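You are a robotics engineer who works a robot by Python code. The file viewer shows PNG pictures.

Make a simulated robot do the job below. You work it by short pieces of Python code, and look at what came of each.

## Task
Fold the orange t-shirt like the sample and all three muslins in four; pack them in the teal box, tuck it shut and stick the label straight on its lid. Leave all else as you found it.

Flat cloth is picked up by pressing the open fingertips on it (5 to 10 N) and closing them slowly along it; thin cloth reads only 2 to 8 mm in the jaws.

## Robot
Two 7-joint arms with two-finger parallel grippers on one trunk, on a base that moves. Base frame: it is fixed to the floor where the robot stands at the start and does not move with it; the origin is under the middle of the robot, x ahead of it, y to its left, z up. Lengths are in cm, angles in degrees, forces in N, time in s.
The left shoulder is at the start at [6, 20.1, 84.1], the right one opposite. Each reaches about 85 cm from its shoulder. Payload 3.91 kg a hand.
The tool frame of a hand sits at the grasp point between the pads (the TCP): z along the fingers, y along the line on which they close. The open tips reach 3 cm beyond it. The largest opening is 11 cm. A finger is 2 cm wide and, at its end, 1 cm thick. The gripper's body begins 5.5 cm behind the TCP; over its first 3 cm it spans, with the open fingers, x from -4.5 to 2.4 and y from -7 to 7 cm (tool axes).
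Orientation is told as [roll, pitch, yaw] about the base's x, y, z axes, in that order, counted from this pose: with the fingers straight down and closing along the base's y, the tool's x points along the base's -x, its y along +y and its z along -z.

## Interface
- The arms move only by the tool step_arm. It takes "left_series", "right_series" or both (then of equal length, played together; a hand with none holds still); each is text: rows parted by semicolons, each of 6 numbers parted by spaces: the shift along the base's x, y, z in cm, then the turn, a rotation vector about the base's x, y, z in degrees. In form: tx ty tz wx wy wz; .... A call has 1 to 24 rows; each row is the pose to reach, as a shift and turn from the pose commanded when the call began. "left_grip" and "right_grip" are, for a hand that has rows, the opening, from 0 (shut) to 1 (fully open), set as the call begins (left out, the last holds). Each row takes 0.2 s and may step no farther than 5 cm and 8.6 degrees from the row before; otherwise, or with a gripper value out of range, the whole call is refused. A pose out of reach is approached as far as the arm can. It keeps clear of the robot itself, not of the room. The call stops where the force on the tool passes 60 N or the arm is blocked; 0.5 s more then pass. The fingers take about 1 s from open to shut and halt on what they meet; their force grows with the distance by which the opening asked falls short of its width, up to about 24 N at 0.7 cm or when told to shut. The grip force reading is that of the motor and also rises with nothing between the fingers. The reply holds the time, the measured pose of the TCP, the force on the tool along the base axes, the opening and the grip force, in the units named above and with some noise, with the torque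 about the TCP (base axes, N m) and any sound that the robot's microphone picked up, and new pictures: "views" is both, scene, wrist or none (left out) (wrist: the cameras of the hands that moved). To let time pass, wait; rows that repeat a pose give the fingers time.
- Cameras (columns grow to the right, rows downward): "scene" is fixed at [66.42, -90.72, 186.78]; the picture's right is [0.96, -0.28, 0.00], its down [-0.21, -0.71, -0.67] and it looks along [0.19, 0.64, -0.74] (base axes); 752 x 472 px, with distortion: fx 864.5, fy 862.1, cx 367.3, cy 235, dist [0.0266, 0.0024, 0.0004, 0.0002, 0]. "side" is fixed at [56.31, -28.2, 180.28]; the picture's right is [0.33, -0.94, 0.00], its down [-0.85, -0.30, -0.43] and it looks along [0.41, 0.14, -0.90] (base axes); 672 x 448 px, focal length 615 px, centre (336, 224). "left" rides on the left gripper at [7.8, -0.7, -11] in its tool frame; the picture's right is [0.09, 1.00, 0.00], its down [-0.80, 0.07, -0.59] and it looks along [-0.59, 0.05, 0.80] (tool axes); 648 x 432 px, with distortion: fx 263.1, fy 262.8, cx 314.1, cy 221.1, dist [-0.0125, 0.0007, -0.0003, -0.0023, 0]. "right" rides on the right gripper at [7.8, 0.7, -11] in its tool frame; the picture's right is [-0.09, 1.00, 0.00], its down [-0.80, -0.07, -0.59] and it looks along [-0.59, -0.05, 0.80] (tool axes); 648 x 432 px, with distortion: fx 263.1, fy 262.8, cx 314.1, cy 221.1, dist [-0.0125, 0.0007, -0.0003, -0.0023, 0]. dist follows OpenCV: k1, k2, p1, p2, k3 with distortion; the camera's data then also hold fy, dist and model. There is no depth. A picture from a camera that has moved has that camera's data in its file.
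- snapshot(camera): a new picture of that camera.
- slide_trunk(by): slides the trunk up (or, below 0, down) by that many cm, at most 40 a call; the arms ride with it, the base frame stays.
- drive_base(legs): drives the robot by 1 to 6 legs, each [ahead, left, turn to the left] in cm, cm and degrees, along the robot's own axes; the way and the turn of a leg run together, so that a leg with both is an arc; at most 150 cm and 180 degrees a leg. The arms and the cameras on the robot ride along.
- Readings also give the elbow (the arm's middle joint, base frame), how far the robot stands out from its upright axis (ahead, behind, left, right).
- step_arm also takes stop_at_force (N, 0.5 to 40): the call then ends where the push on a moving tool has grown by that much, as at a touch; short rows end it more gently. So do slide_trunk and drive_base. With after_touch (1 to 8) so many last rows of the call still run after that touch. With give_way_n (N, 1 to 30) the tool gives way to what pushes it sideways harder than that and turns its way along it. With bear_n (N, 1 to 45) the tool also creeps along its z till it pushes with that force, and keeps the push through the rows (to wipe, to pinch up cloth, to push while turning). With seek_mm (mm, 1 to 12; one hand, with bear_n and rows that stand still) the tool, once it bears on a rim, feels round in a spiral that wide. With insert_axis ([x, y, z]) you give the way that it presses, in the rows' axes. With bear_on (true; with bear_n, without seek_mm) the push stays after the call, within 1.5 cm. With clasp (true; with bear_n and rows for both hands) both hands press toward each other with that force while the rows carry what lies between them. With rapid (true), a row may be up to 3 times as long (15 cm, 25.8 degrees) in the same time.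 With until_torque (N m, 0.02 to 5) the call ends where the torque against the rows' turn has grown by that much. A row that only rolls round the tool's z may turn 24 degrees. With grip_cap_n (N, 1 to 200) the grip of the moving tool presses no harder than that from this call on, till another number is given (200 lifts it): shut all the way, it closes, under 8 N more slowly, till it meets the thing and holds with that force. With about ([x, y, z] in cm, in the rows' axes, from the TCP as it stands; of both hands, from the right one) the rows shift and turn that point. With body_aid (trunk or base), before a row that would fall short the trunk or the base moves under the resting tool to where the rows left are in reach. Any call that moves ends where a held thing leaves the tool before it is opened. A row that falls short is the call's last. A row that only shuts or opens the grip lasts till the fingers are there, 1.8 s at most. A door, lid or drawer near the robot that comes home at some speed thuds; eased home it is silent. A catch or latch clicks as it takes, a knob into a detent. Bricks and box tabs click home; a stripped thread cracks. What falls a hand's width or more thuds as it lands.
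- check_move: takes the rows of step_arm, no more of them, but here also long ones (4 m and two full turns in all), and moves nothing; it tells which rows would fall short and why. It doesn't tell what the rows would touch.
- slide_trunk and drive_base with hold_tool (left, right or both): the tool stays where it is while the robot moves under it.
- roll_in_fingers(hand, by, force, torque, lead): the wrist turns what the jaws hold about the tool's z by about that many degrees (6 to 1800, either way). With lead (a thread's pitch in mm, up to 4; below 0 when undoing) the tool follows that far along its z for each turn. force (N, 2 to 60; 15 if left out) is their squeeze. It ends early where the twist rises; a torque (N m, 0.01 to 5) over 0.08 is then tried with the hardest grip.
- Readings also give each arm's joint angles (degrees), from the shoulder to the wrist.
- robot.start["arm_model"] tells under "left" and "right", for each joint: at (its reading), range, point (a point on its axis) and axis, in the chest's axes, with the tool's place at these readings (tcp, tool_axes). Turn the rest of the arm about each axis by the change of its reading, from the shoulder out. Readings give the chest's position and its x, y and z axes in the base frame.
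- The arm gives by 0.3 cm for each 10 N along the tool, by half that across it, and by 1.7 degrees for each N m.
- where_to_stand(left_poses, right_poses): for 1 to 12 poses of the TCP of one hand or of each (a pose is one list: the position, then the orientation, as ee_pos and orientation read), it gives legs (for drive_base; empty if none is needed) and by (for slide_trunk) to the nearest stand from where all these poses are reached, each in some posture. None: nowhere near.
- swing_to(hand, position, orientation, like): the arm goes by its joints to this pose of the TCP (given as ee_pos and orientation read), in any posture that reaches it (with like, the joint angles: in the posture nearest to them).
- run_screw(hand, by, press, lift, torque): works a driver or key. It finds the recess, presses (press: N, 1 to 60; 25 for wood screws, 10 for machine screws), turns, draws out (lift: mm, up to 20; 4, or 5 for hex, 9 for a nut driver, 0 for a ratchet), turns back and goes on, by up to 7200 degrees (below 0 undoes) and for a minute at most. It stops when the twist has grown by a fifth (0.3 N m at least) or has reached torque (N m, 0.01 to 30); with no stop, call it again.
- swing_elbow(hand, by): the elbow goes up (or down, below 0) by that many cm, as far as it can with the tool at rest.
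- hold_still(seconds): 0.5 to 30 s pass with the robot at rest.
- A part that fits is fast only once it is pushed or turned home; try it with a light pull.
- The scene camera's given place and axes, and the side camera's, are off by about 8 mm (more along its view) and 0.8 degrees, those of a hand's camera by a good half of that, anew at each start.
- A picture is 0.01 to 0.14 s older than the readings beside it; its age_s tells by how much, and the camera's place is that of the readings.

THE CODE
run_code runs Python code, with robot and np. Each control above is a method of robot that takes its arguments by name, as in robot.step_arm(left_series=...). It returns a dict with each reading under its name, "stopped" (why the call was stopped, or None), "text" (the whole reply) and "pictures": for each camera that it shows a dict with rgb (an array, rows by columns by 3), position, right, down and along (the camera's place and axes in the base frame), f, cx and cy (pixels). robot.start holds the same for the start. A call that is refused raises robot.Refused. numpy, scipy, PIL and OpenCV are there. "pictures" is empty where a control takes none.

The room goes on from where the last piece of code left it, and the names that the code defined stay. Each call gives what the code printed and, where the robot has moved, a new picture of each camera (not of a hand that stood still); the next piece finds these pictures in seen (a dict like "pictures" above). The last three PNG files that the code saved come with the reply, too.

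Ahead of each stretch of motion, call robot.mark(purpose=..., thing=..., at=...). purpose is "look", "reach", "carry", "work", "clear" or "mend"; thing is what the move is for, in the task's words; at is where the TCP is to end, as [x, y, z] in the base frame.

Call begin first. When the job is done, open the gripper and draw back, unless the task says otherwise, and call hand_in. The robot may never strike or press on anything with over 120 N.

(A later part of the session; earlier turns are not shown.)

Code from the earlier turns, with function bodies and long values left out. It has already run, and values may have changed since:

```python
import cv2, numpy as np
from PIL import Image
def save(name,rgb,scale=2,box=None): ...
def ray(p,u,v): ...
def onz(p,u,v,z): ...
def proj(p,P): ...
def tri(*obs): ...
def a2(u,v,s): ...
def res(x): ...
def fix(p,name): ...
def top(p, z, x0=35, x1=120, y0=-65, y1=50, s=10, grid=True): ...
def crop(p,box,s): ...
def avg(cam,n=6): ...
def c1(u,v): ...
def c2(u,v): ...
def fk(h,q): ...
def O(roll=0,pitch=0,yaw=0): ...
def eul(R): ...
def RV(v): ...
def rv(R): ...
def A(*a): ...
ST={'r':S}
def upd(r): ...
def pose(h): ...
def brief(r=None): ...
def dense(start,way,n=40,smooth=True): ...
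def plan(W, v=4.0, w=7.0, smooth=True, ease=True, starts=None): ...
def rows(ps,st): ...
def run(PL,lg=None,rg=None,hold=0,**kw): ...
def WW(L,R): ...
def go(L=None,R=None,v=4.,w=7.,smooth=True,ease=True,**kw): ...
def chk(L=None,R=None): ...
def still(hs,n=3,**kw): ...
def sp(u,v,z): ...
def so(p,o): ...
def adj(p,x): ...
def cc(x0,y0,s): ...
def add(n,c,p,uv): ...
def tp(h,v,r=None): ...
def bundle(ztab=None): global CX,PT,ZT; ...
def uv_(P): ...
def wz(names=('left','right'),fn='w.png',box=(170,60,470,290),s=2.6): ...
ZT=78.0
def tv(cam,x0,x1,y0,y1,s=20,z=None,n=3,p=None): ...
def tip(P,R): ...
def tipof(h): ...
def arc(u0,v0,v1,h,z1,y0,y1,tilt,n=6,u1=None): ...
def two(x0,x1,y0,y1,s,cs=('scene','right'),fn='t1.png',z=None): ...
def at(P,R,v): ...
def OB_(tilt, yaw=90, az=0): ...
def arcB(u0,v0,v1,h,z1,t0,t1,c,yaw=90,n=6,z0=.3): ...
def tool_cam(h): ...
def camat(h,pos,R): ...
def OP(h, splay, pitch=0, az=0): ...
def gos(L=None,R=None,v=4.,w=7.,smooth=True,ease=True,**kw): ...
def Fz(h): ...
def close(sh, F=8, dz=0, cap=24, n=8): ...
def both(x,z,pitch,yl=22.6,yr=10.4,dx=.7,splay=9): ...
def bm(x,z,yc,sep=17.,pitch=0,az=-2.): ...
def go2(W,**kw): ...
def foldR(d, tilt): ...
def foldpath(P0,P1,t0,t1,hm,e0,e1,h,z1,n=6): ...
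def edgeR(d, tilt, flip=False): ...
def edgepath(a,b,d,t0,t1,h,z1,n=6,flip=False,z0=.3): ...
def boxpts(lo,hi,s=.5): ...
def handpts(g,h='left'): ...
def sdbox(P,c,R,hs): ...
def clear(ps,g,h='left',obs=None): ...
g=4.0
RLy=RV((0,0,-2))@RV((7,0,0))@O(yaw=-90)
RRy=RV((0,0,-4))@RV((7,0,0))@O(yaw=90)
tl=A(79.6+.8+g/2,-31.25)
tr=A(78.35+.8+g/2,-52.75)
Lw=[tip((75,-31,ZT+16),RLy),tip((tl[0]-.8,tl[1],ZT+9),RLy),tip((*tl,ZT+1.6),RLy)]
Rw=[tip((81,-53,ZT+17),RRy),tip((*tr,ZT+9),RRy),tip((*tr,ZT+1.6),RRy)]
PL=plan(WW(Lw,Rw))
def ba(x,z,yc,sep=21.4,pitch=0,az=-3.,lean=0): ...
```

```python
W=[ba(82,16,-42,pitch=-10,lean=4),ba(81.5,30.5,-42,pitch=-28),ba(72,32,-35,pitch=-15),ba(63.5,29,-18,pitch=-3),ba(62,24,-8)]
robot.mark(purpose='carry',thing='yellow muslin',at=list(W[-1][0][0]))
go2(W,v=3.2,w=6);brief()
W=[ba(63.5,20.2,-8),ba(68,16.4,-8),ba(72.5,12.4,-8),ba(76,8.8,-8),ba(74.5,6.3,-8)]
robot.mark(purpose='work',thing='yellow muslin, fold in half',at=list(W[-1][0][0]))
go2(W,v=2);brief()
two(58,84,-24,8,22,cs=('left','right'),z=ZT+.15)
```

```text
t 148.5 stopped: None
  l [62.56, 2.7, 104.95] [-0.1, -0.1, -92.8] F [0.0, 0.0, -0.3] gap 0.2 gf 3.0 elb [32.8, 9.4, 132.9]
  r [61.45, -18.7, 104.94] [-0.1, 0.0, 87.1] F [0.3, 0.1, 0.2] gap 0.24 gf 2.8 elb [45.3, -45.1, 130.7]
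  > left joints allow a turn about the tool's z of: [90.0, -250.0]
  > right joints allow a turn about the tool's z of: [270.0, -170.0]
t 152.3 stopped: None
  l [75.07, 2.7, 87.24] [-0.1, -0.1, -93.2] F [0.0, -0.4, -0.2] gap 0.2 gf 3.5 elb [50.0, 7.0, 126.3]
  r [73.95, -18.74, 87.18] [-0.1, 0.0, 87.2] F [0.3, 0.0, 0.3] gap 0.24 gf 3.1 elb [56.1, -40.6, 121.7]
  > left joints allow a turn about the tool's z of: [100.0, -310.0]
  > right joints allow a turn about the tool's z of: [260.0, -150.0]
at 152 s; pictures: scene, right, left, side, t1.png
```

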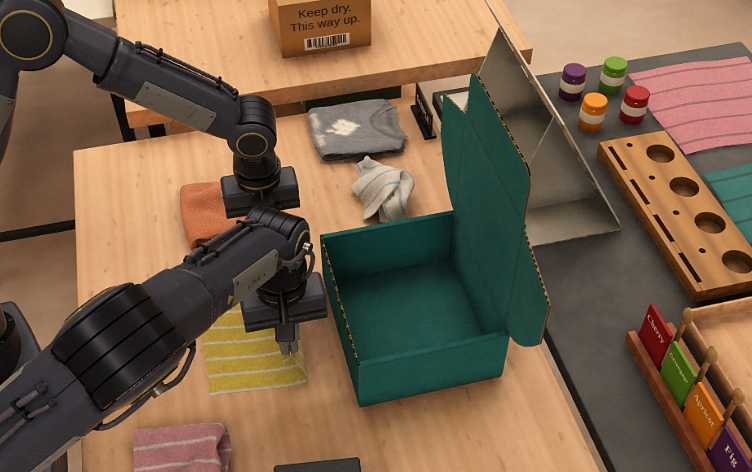

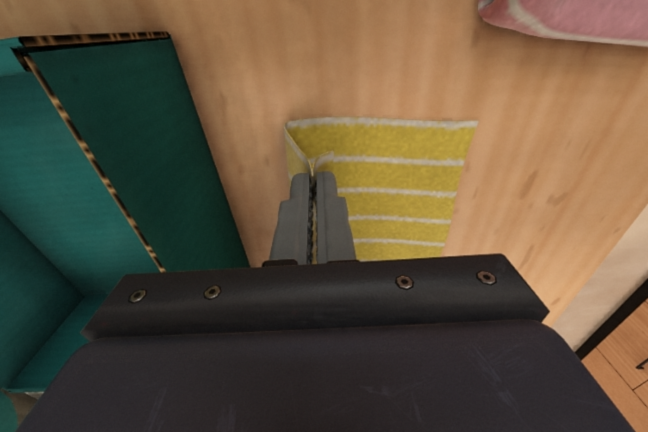

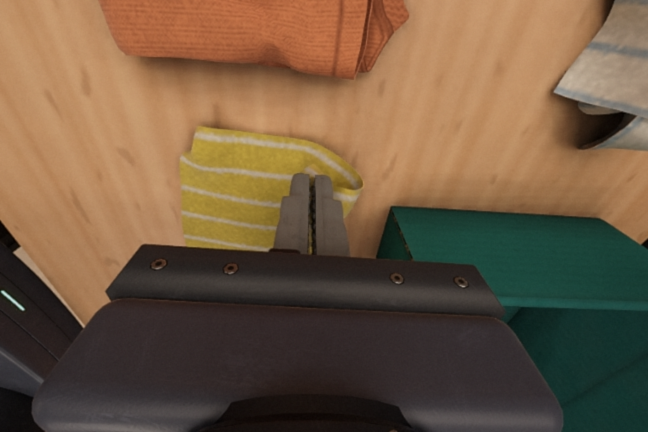

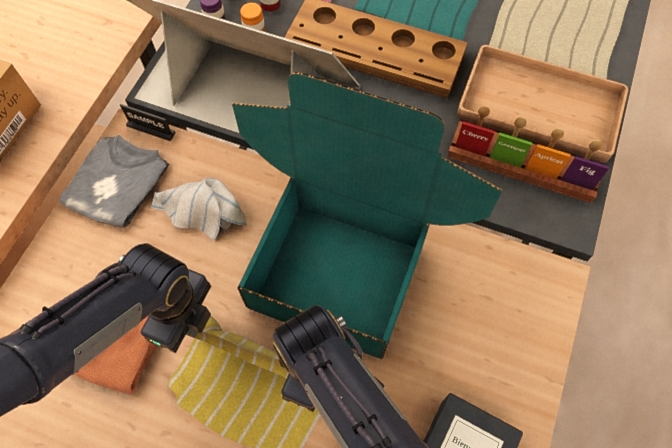

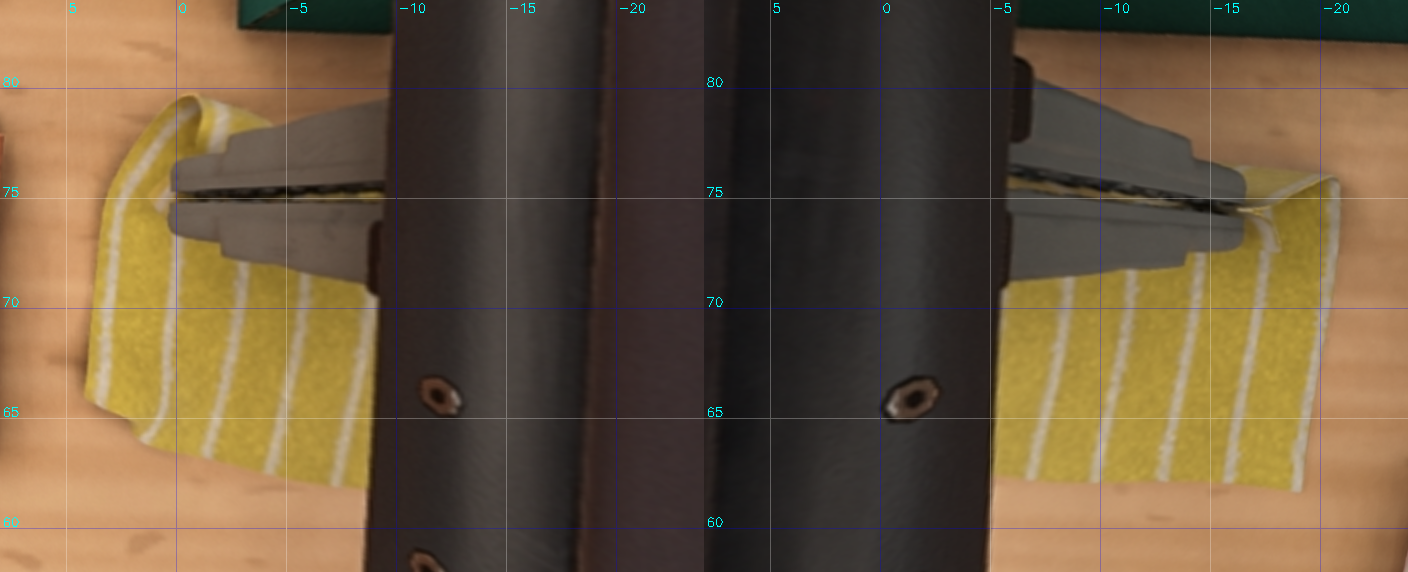

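```python
Image.fromarray(np.hstack([crop(avg('side',5),(150,320,260,440),7),crop(avg('left',5),(160,105,270,225),7)])).save('c1.png')
two(58,84,-24,8,24,cs=('side','scene'),z=ZT+.15)
```

```text
at 152 s; pictures: c1.png, t1.png
```

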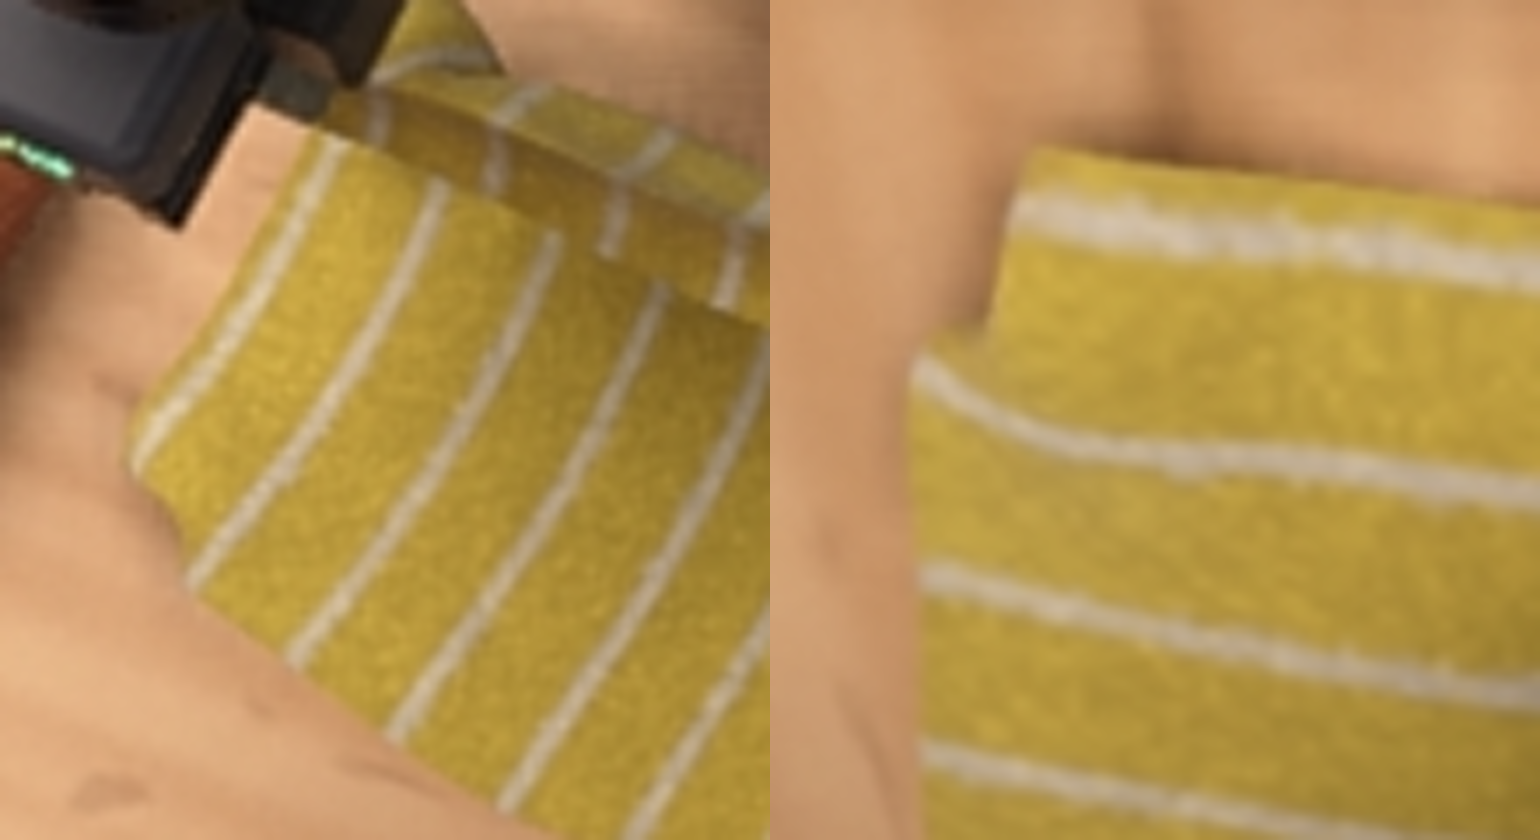

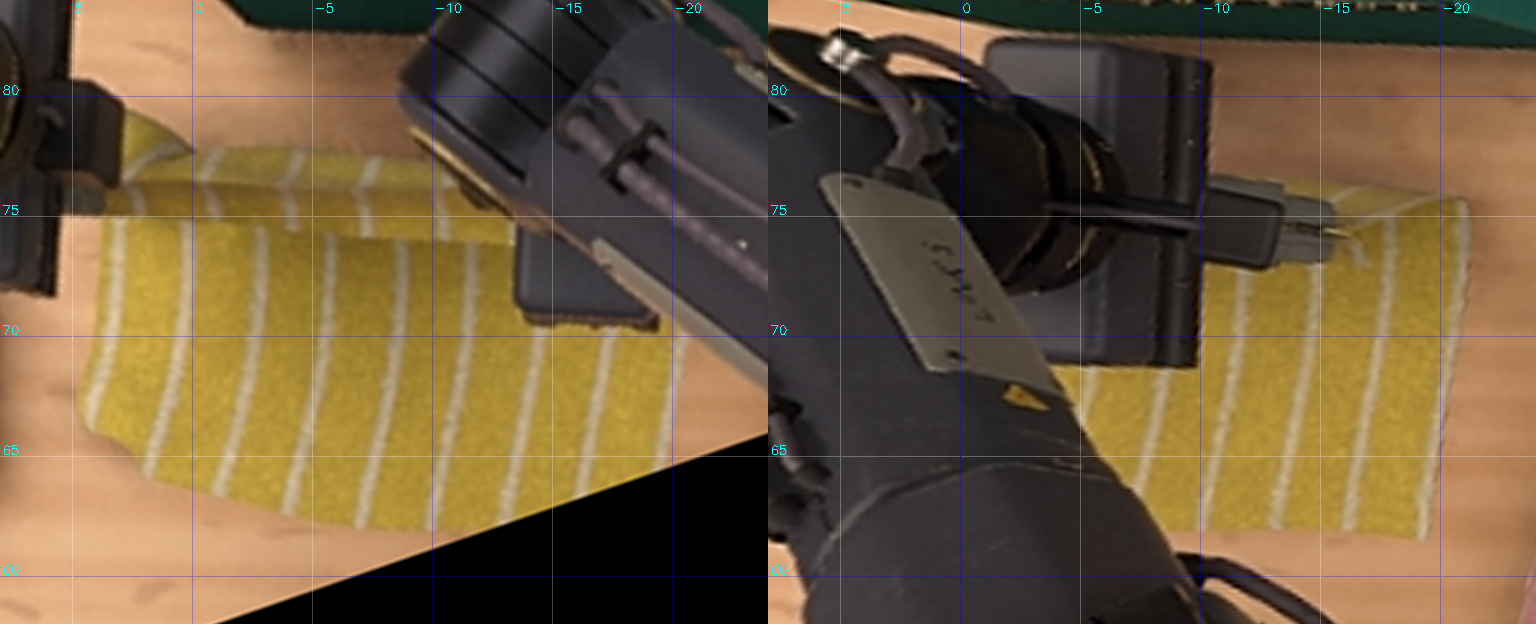

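```python
W=[ba(70,4,-7.9,21.2,az=-5),ba(66.9,2.1,-7.85,21.2,az=-6),ba(67.6,.5,-7.9,21.2,az=-6),ba(67.6,.13,-7.9,21.2,az=-6)]
robot.mark(purpose='work',thing='yellow muslin, fold in half',at=list(W[-1][0][0]))
go2(W,v=1.4,hold=1);brief()
def spread(sh,g):
    args={}
    for h in sh:
        z=np.clip((Fz(h)-3.5)*.035,-.15,.3)
        args[h+'_series']='; '.join('%.3f %.3f %.3f 0 0 0'%(sh[h][0]*f,sh[h][1]*f,z) for f in(.45,.95,1,1));args[h+'_grip']=g/11
    return upd(robot.step_arm(**args))
robot.mark(purpose='clear',thing='yellow muslin',at=[67,2.7,88])
spread({'left':(-2.1,.25),'right':(-2.1,.25)},4.6);brief()
go2([ba(65.5,2.5,-7.65,21.2,az=-6),ba(66,8,-7.65,22,az=-6)],v=2.5)
two(58,84,-24,8,24,cs=('side','left'),z=ZT+.3)
```

```text
t 154.7 stopped: None
  l [68.69, 2.61, 81.26] [-0.2, -0.3, -95.8] F [0.2, -1.2, 4.9] gap 0.2 gf 3.7 elb [49.8, 7.6, 126.3]
  r [66.44, -18.41, 81.24] [-0.1, 0.1, 84.0] F [0.9, -0.1, 3.2] gap 0.24 gf 2.4 elb [55.6, -39.5, 122.2]
  > left joints allow a turn about the tool's z of: [110.0, -320.0]
  > right joints allow a turn about the tool's z of: [270.0, -170.0]
t 155.9 stopped: None
  l [66.62, 2.88, 81.25] [0.1, -0.1, -95.9] F [-0.8, -0.9, 3.0] gap 4.58 gf 0.0 elb [48.7, 7.8, 127.1]
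  r [64.31, -18.14, 81.21] [0.0, -0.1, 83.9] F [0.1, 0.3, 2.3] gap 4.59 gf 0.0 elb [54.9, -39.2, 123.0]
  > left joints allow a turn about the tool's z of: [110.0, -320.0]
  > right joints allow a turn about the tool's z of: [270.0, -170.0]
at 157 s; pictures: scene, right, left, side, t1.png
```

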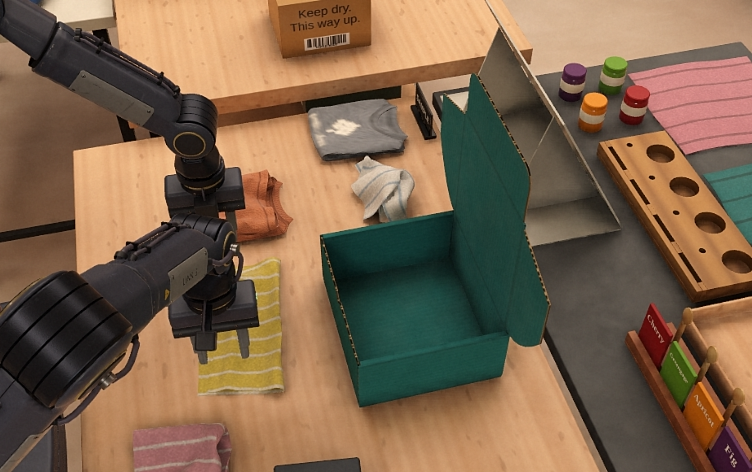

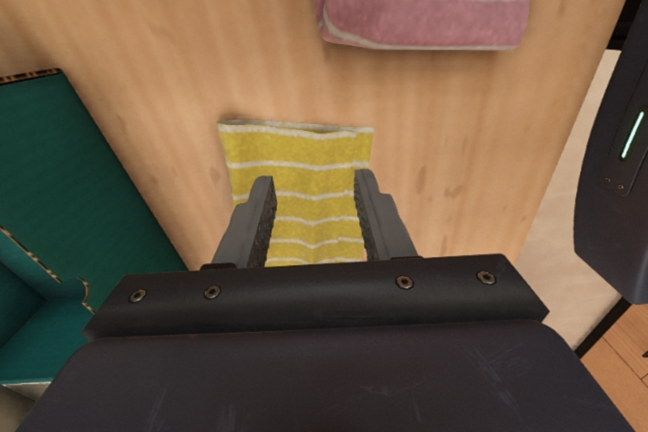

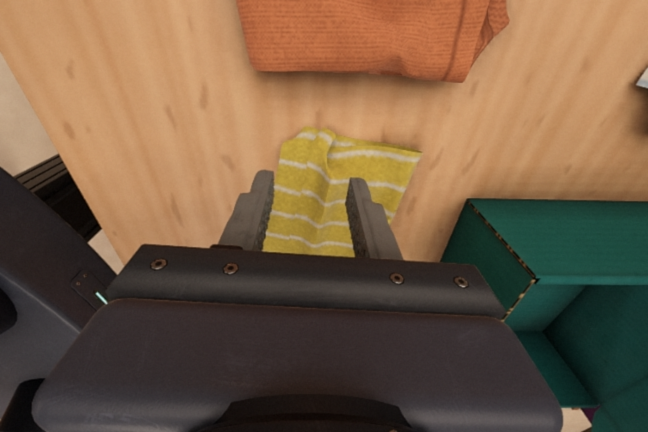

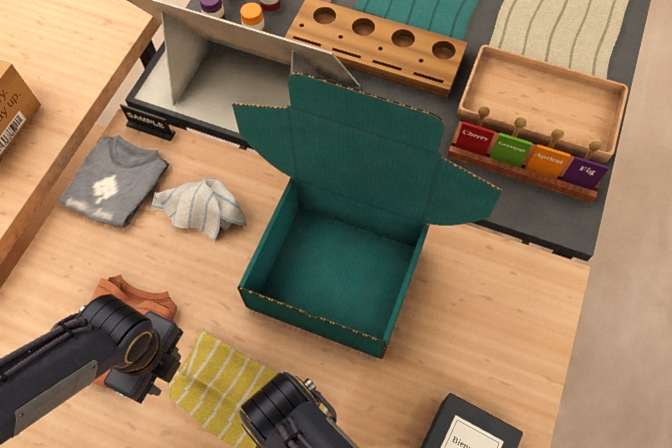

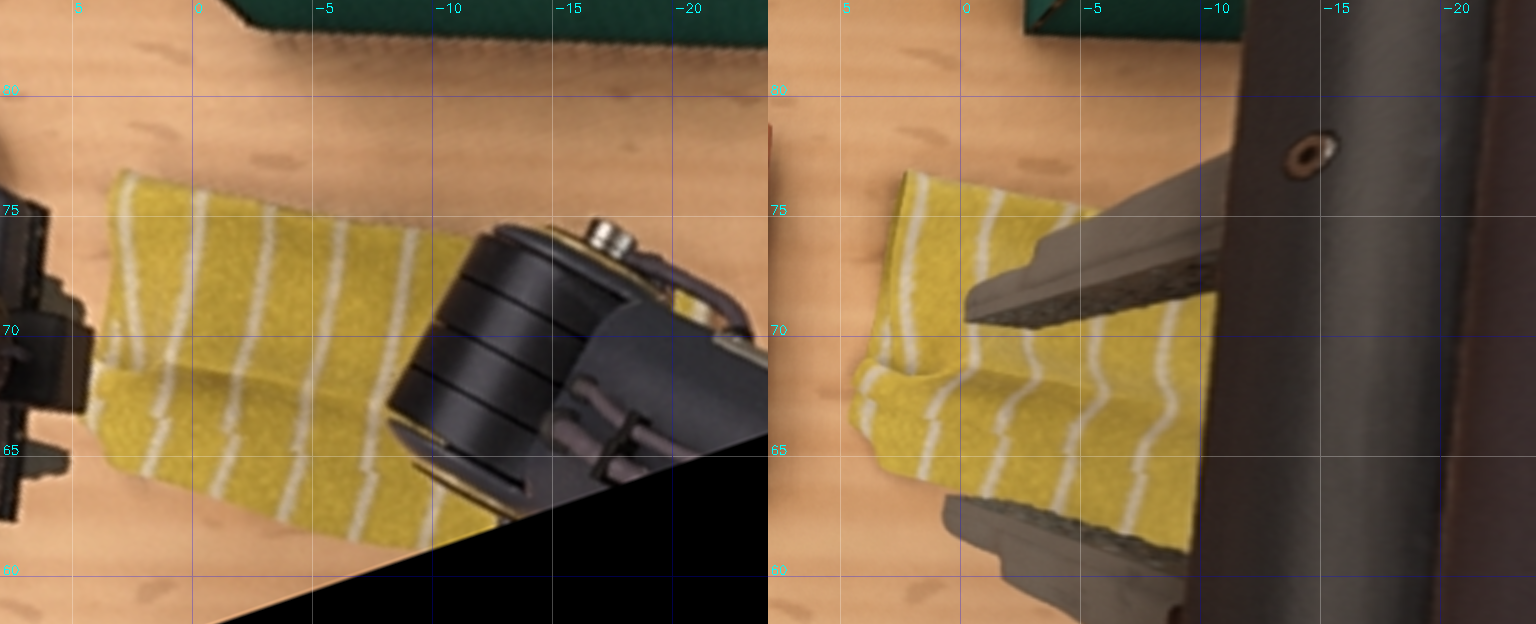

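```python
Image.fromarray(np.hstack([crop(avg('left',6),(255,110,430,260),5),crop(avg('right',6),(210,110,385,260),5)])).save('c1.png')
Image.fromarray(crop(avg('side',6),(160,320,280,448),8)).save('c2.png')
```

```text
at 157 s; pictures: c1.png, c2.png
```

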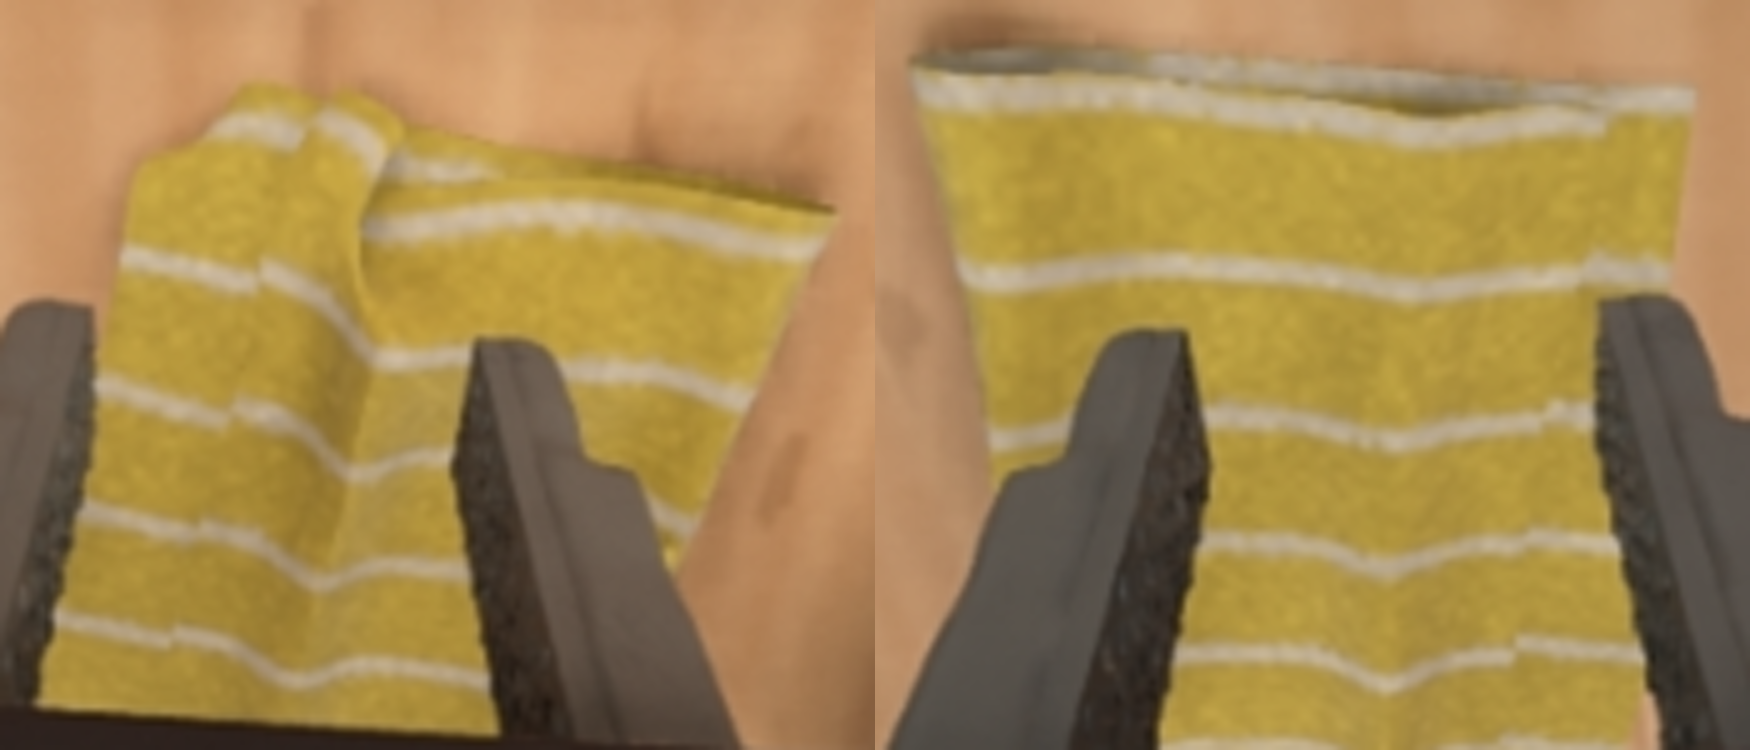

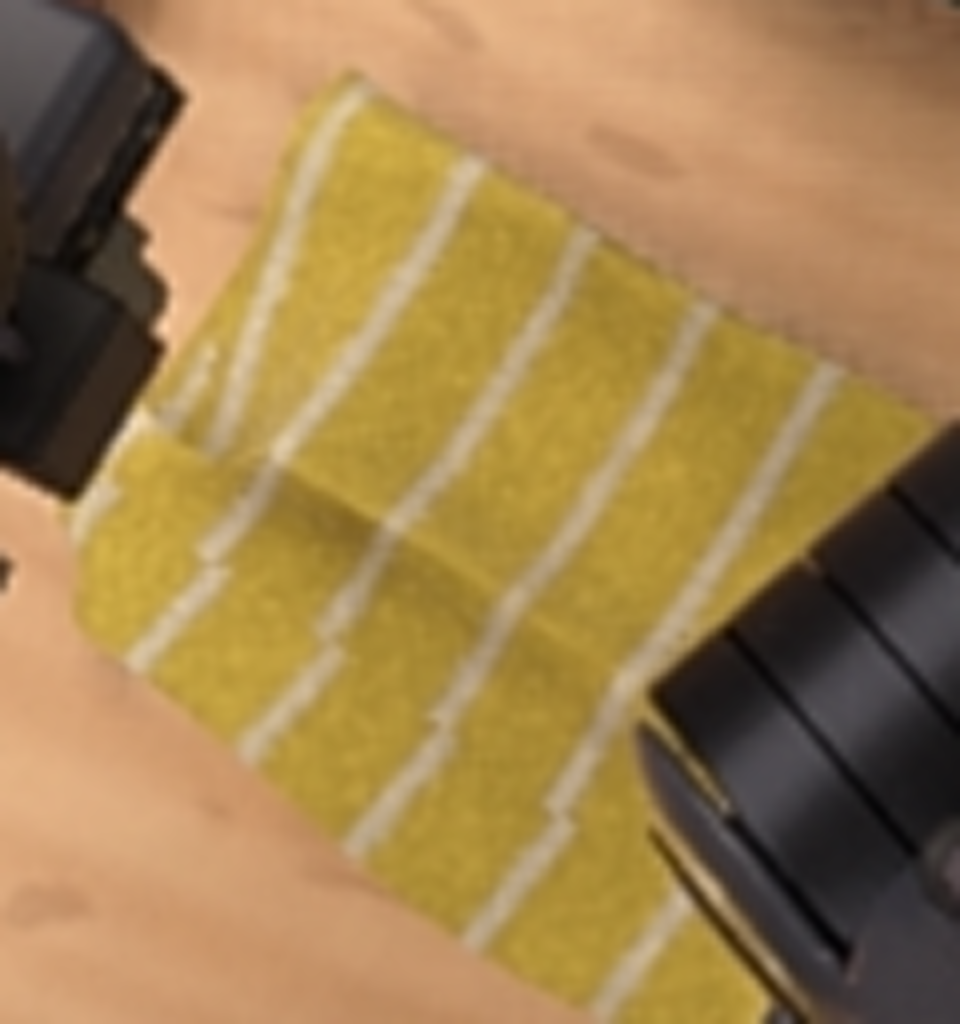

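```python
Rs=O(yaw=-100)
robot.mark(purpose='mend',thing='yellow muslin, smooth the ridge',at=[68.2,.9,81.2])
gos([tip((69.3,.7,ZT+3.5),Rs),tip((69.3,.7,ZT+1),Rs)],[tip((60,-28,ZT+12),O(yaw=70)),tip((56,-38,ZT+15),O(yaw=55))],lg=3.4,v=3.5)
go(L=[tip((69.3,.7,ZT+.5),Rs),tip((69.3,.7,ZT+.08),Rs)],v=.7,hold=1);brief()
upd(robot.step_arm(left_series='-.55 .1 0 0 0 0;-1.15 .2 0 0 0 0;-1.2 .2 0 0 0 0;-1.2 .2 0 0 0 0',left_grip=5.8/11))
d=A(-.14,-.99);d/=np.linalg.norm(d)
robot.mark(purpose='reach',thing='yellow muslin, left end',at=[70,1.5,84.5])
gos(L=[tip((68.3,1,ZT+2.5),Rs),tip((70,1.5,ZT+4),edgeR(d,3))],w=8.2)
two(58,84,-24,8,24,cs=('side','left'),z=ZT+.3)
```

```text
t 160.7 stopped: None
  l [69.35, 0.69, 81.2] [0.0, 0.1, -100.3] F [0.2, 0.0, 2.0] gap 3.4 gf 0.1 elb [50.5, 6.9, 126.0]
  r [55.91, -37.9, 95.94] [0.0, 0.0, 54.9] F [0.5, -0.5, 0.0] gap 4.62 gf 0.1 elb [33.7, -52.9, 132.7]
  > left joints allow a turn about the tool's z of: [110.0, -320.0]
at 165 s; pictures: scene, right, left, side, t1.png
```

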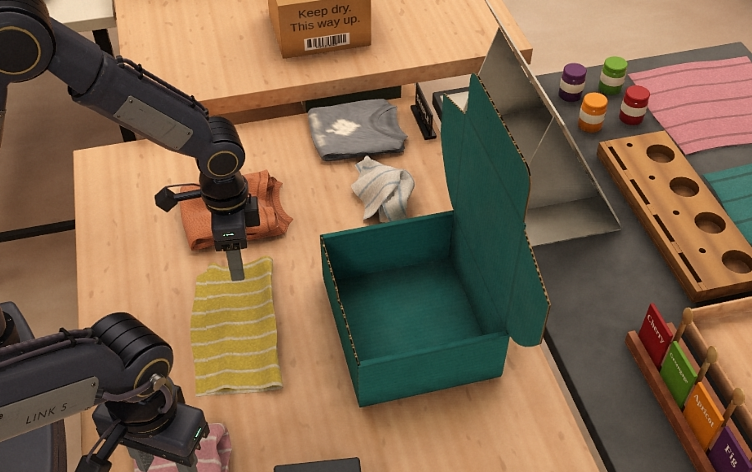

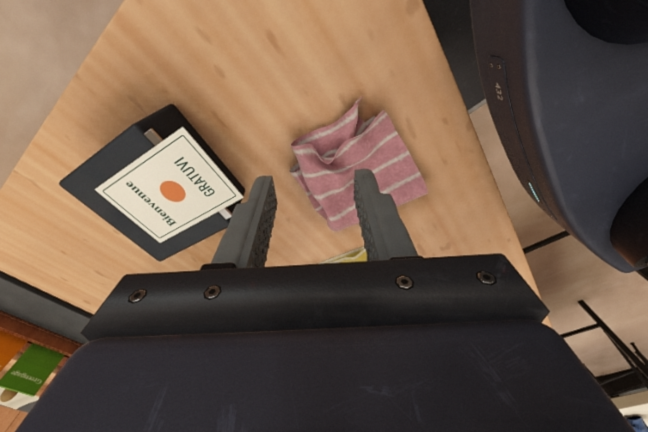

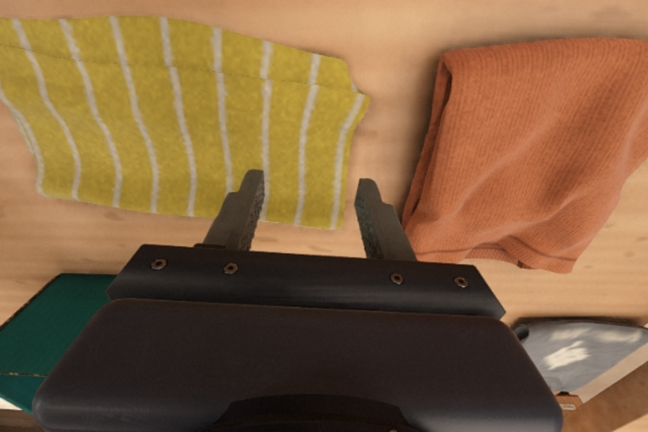

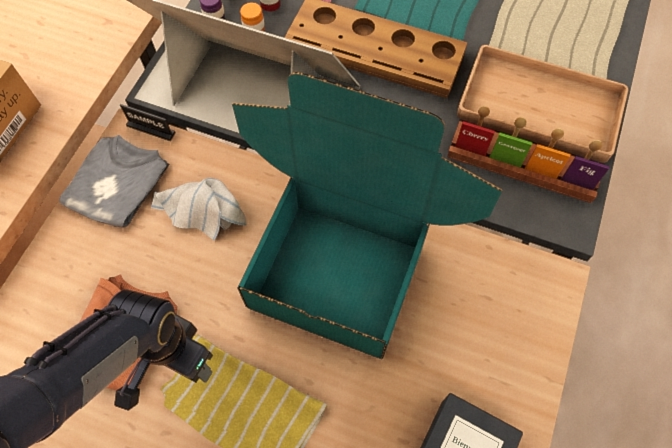

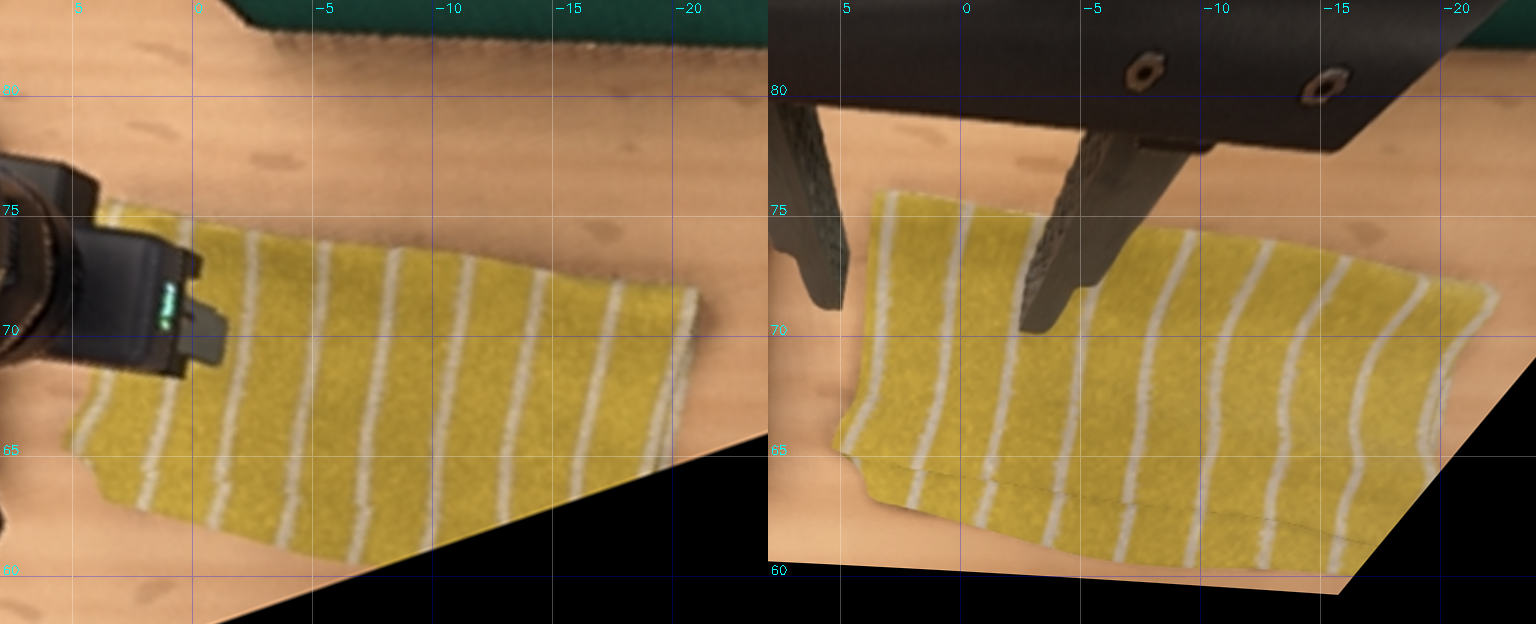

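```python
P0_=A(69.4,3.95);P1_=A(65.8,-19.9);d=(P1_-P0_)/np.linalg.norm(P1_-P0_)
g=4.5;Re=edgeR(d,3);c0=P0_+d*(g/2-.5)
robot.mark(purpose='reach',thing='yellow muslin, left end, both layers',at=[*c0,81.1])
go(L=[tip(np.r_[c0,ZT+1.5],Re),tip(np.r_[c0,ZT+.5],Re),tip(np.r_[c0,ZT-.07],Re)],lg=g,v=.8,hold=2);brief()
close({'left':d*1.9},F=8,n=9);brief()
a=tipof('left')[:2];Lf=edgepath(a,P1_-d*4.6,d,3,-43,6.8,1.7)
robot.mark(purpose='work',thing='yellow muslin, fold in four',at=list(Lf[-1][0]))
gos(L=Lf[:2],v=1.8,lg=0,grip_cap_n=200);brief();wz(('left',),box=(110,40,510,280),s=3)
```

```text
t 166.6 stopped: None
  l [69.19, 2.36, 81.16] [-2.8, 0.0, -8.5] F [-1.6, -1.0, 6.9] gap 4.47 gf 0.0 elb [50.7, 3.0, 126.8]
  r [55.94, -38.0, 95.88] [0.1, 0.0, 54.9] F [0.2, 0.0, 0.3] gap 4.62 gf 0.0 elb [33.8, -52.9, 132.7]
  > left joints allow a turn about the tool's z of: [200.0, -240.0]
t 168.5 stopped: None
  l [68.99, 0.49, 81.13] [-3.3, -0.1, -8.4] F [-0.6, 0.7, 7.4] gap 0.85 gf 16.7 elb [50.7, 2.2, 126.9]
  r [55.95, -37.99, 95.89] [0.1, 0.0, 54.9] F [0.3, -0.2, 0.2] gap 4.62 gf 0.1 elb [33.8, -52.9, 132.7]
  > left joints allow a turn about the tool's z of: [200.0, -230.0]
t 170.8 stopped: None
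  l [68.17, -4.14, 87.12] [12.4, 0.4, -8.3] F [-0.1, 0.3, -0.2] gap 0.22 gf 23.8 elb [46.1, -6.8, 129.9]
  r [55.96, -38.01, 95.89] [0.1, 0.0, 54.9] F [0.2, -0.4, -0.1] gap 4.62 gf 0.1 elb [33.8, -52.9, 132.8]
  > left joints allow a turn about the tool's z of: [210.0, -220.0]
at 171 s; pictures: scene, left, side, w.png
```

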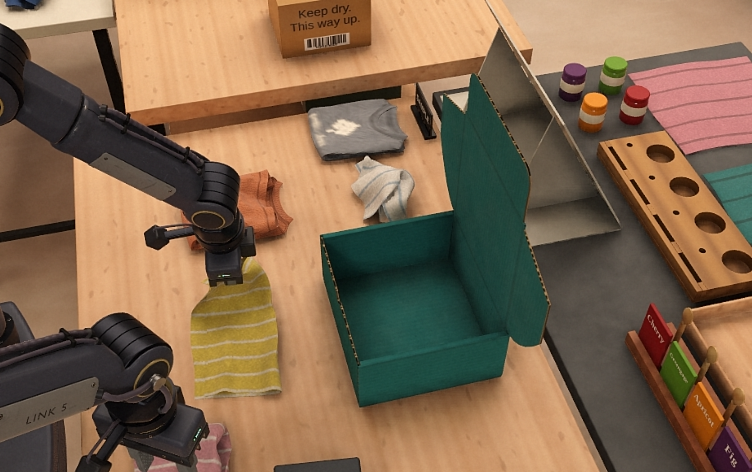

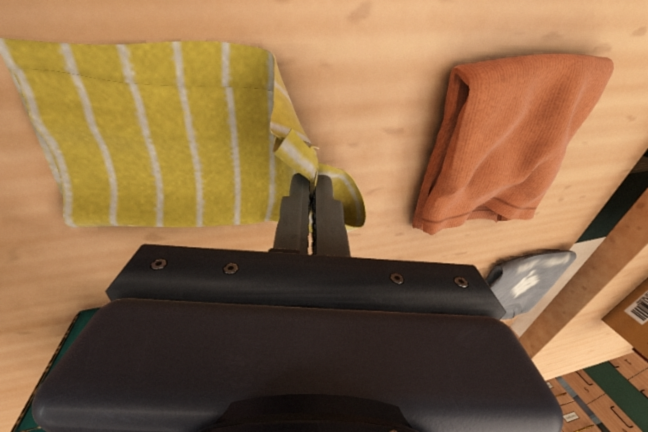

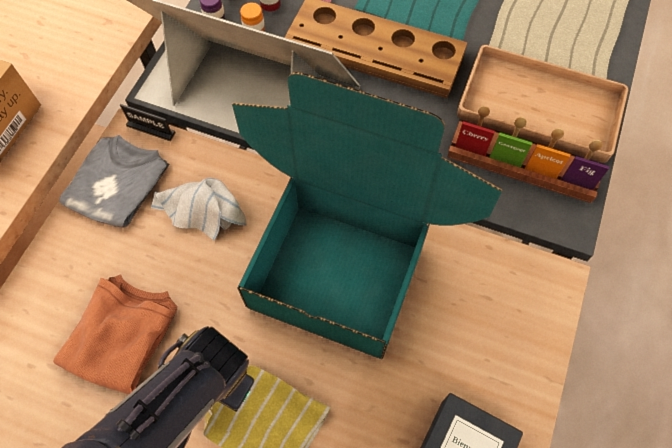

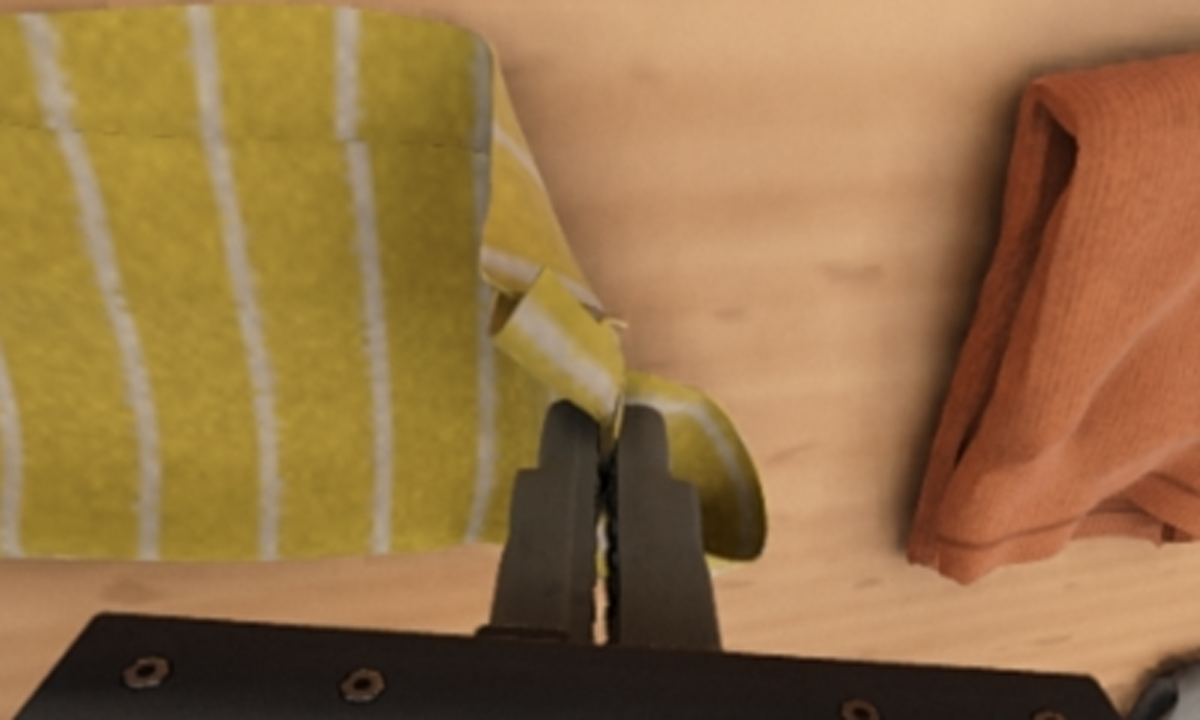

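```python
Image.fromarray(np.hstack([crop(avg('left',6),(240,100,390,240),6),crop(avg('scene',6),(170,230,300,370),6)])).save('c1.png')
```

```text
at 171 s; pictures: c1.png
```

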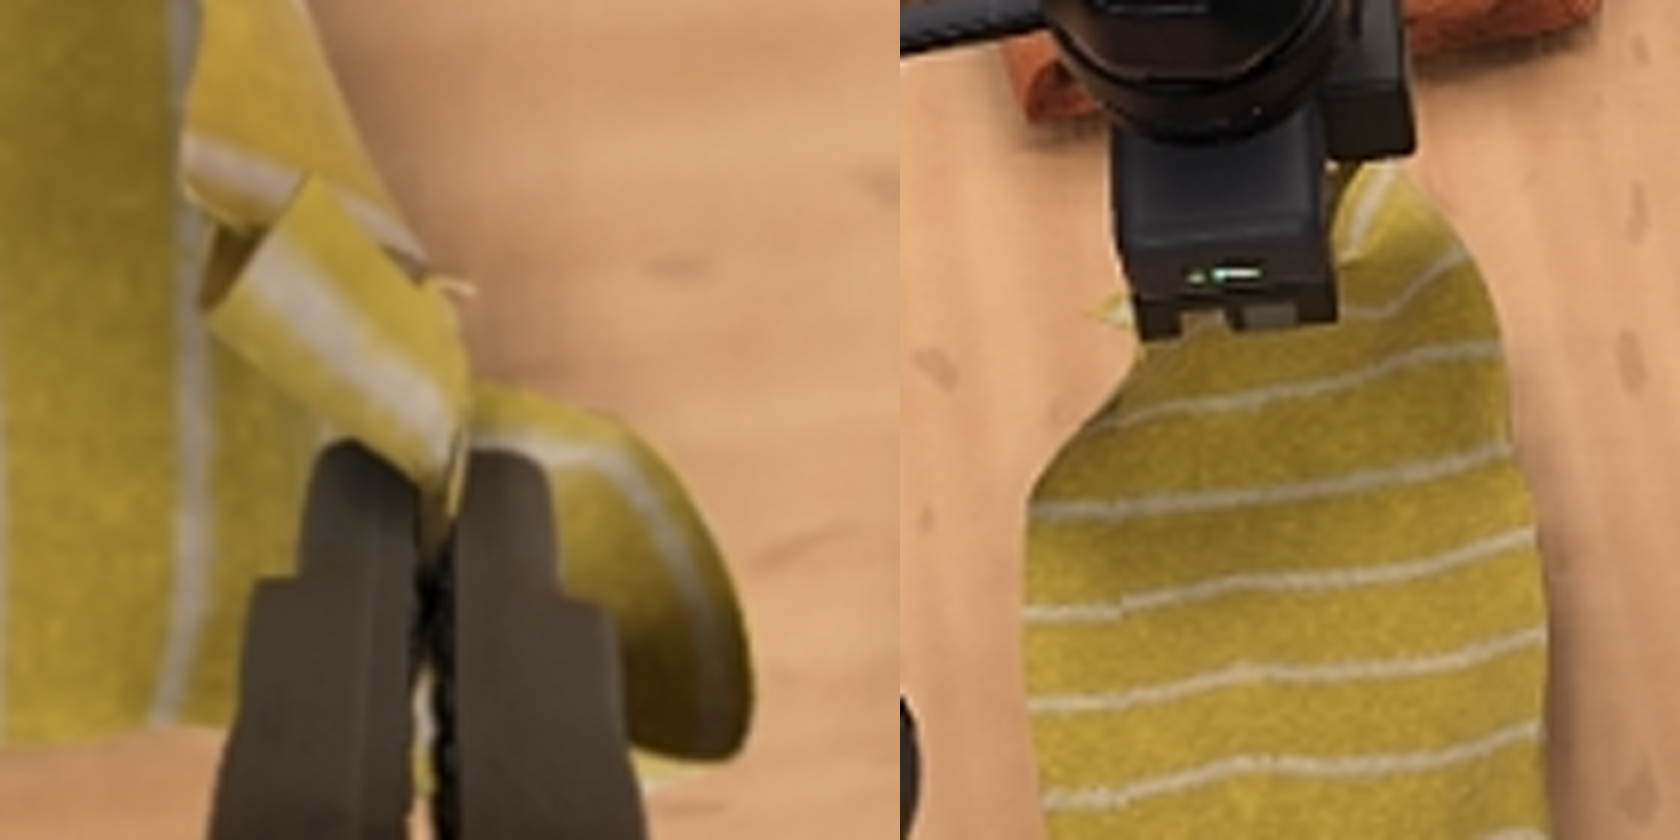

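```python
gos(L=Lf[2:],v=1.8);brief();wz(('left',),box=(110,20,510,280),s=3);two(56,80,-28,0,28,cs=('side','scene'),z=ZT+.6)
```

```text
t 173.8 stopped: None
  l [66.12, -17.47, 81.85] [43.2, 0.0, -8.7] F [-0.4, 1.2, 1.1] gap 0.22 gf 24.0 elb [44.6, -24.5, 120.5]
  r [55.96, -38.06, 95.88] [0.1, 0.0, 54.9] F [0.2, -0.1, 0.0] gap 4.62 gf 0.0 elb [33.8, -52.9, 132.7]
  > left joints allow a turn about the tool's z of: [240.0, 0.0]
at 174 s; pictures: scene, left, side, w.png, t1.png
```

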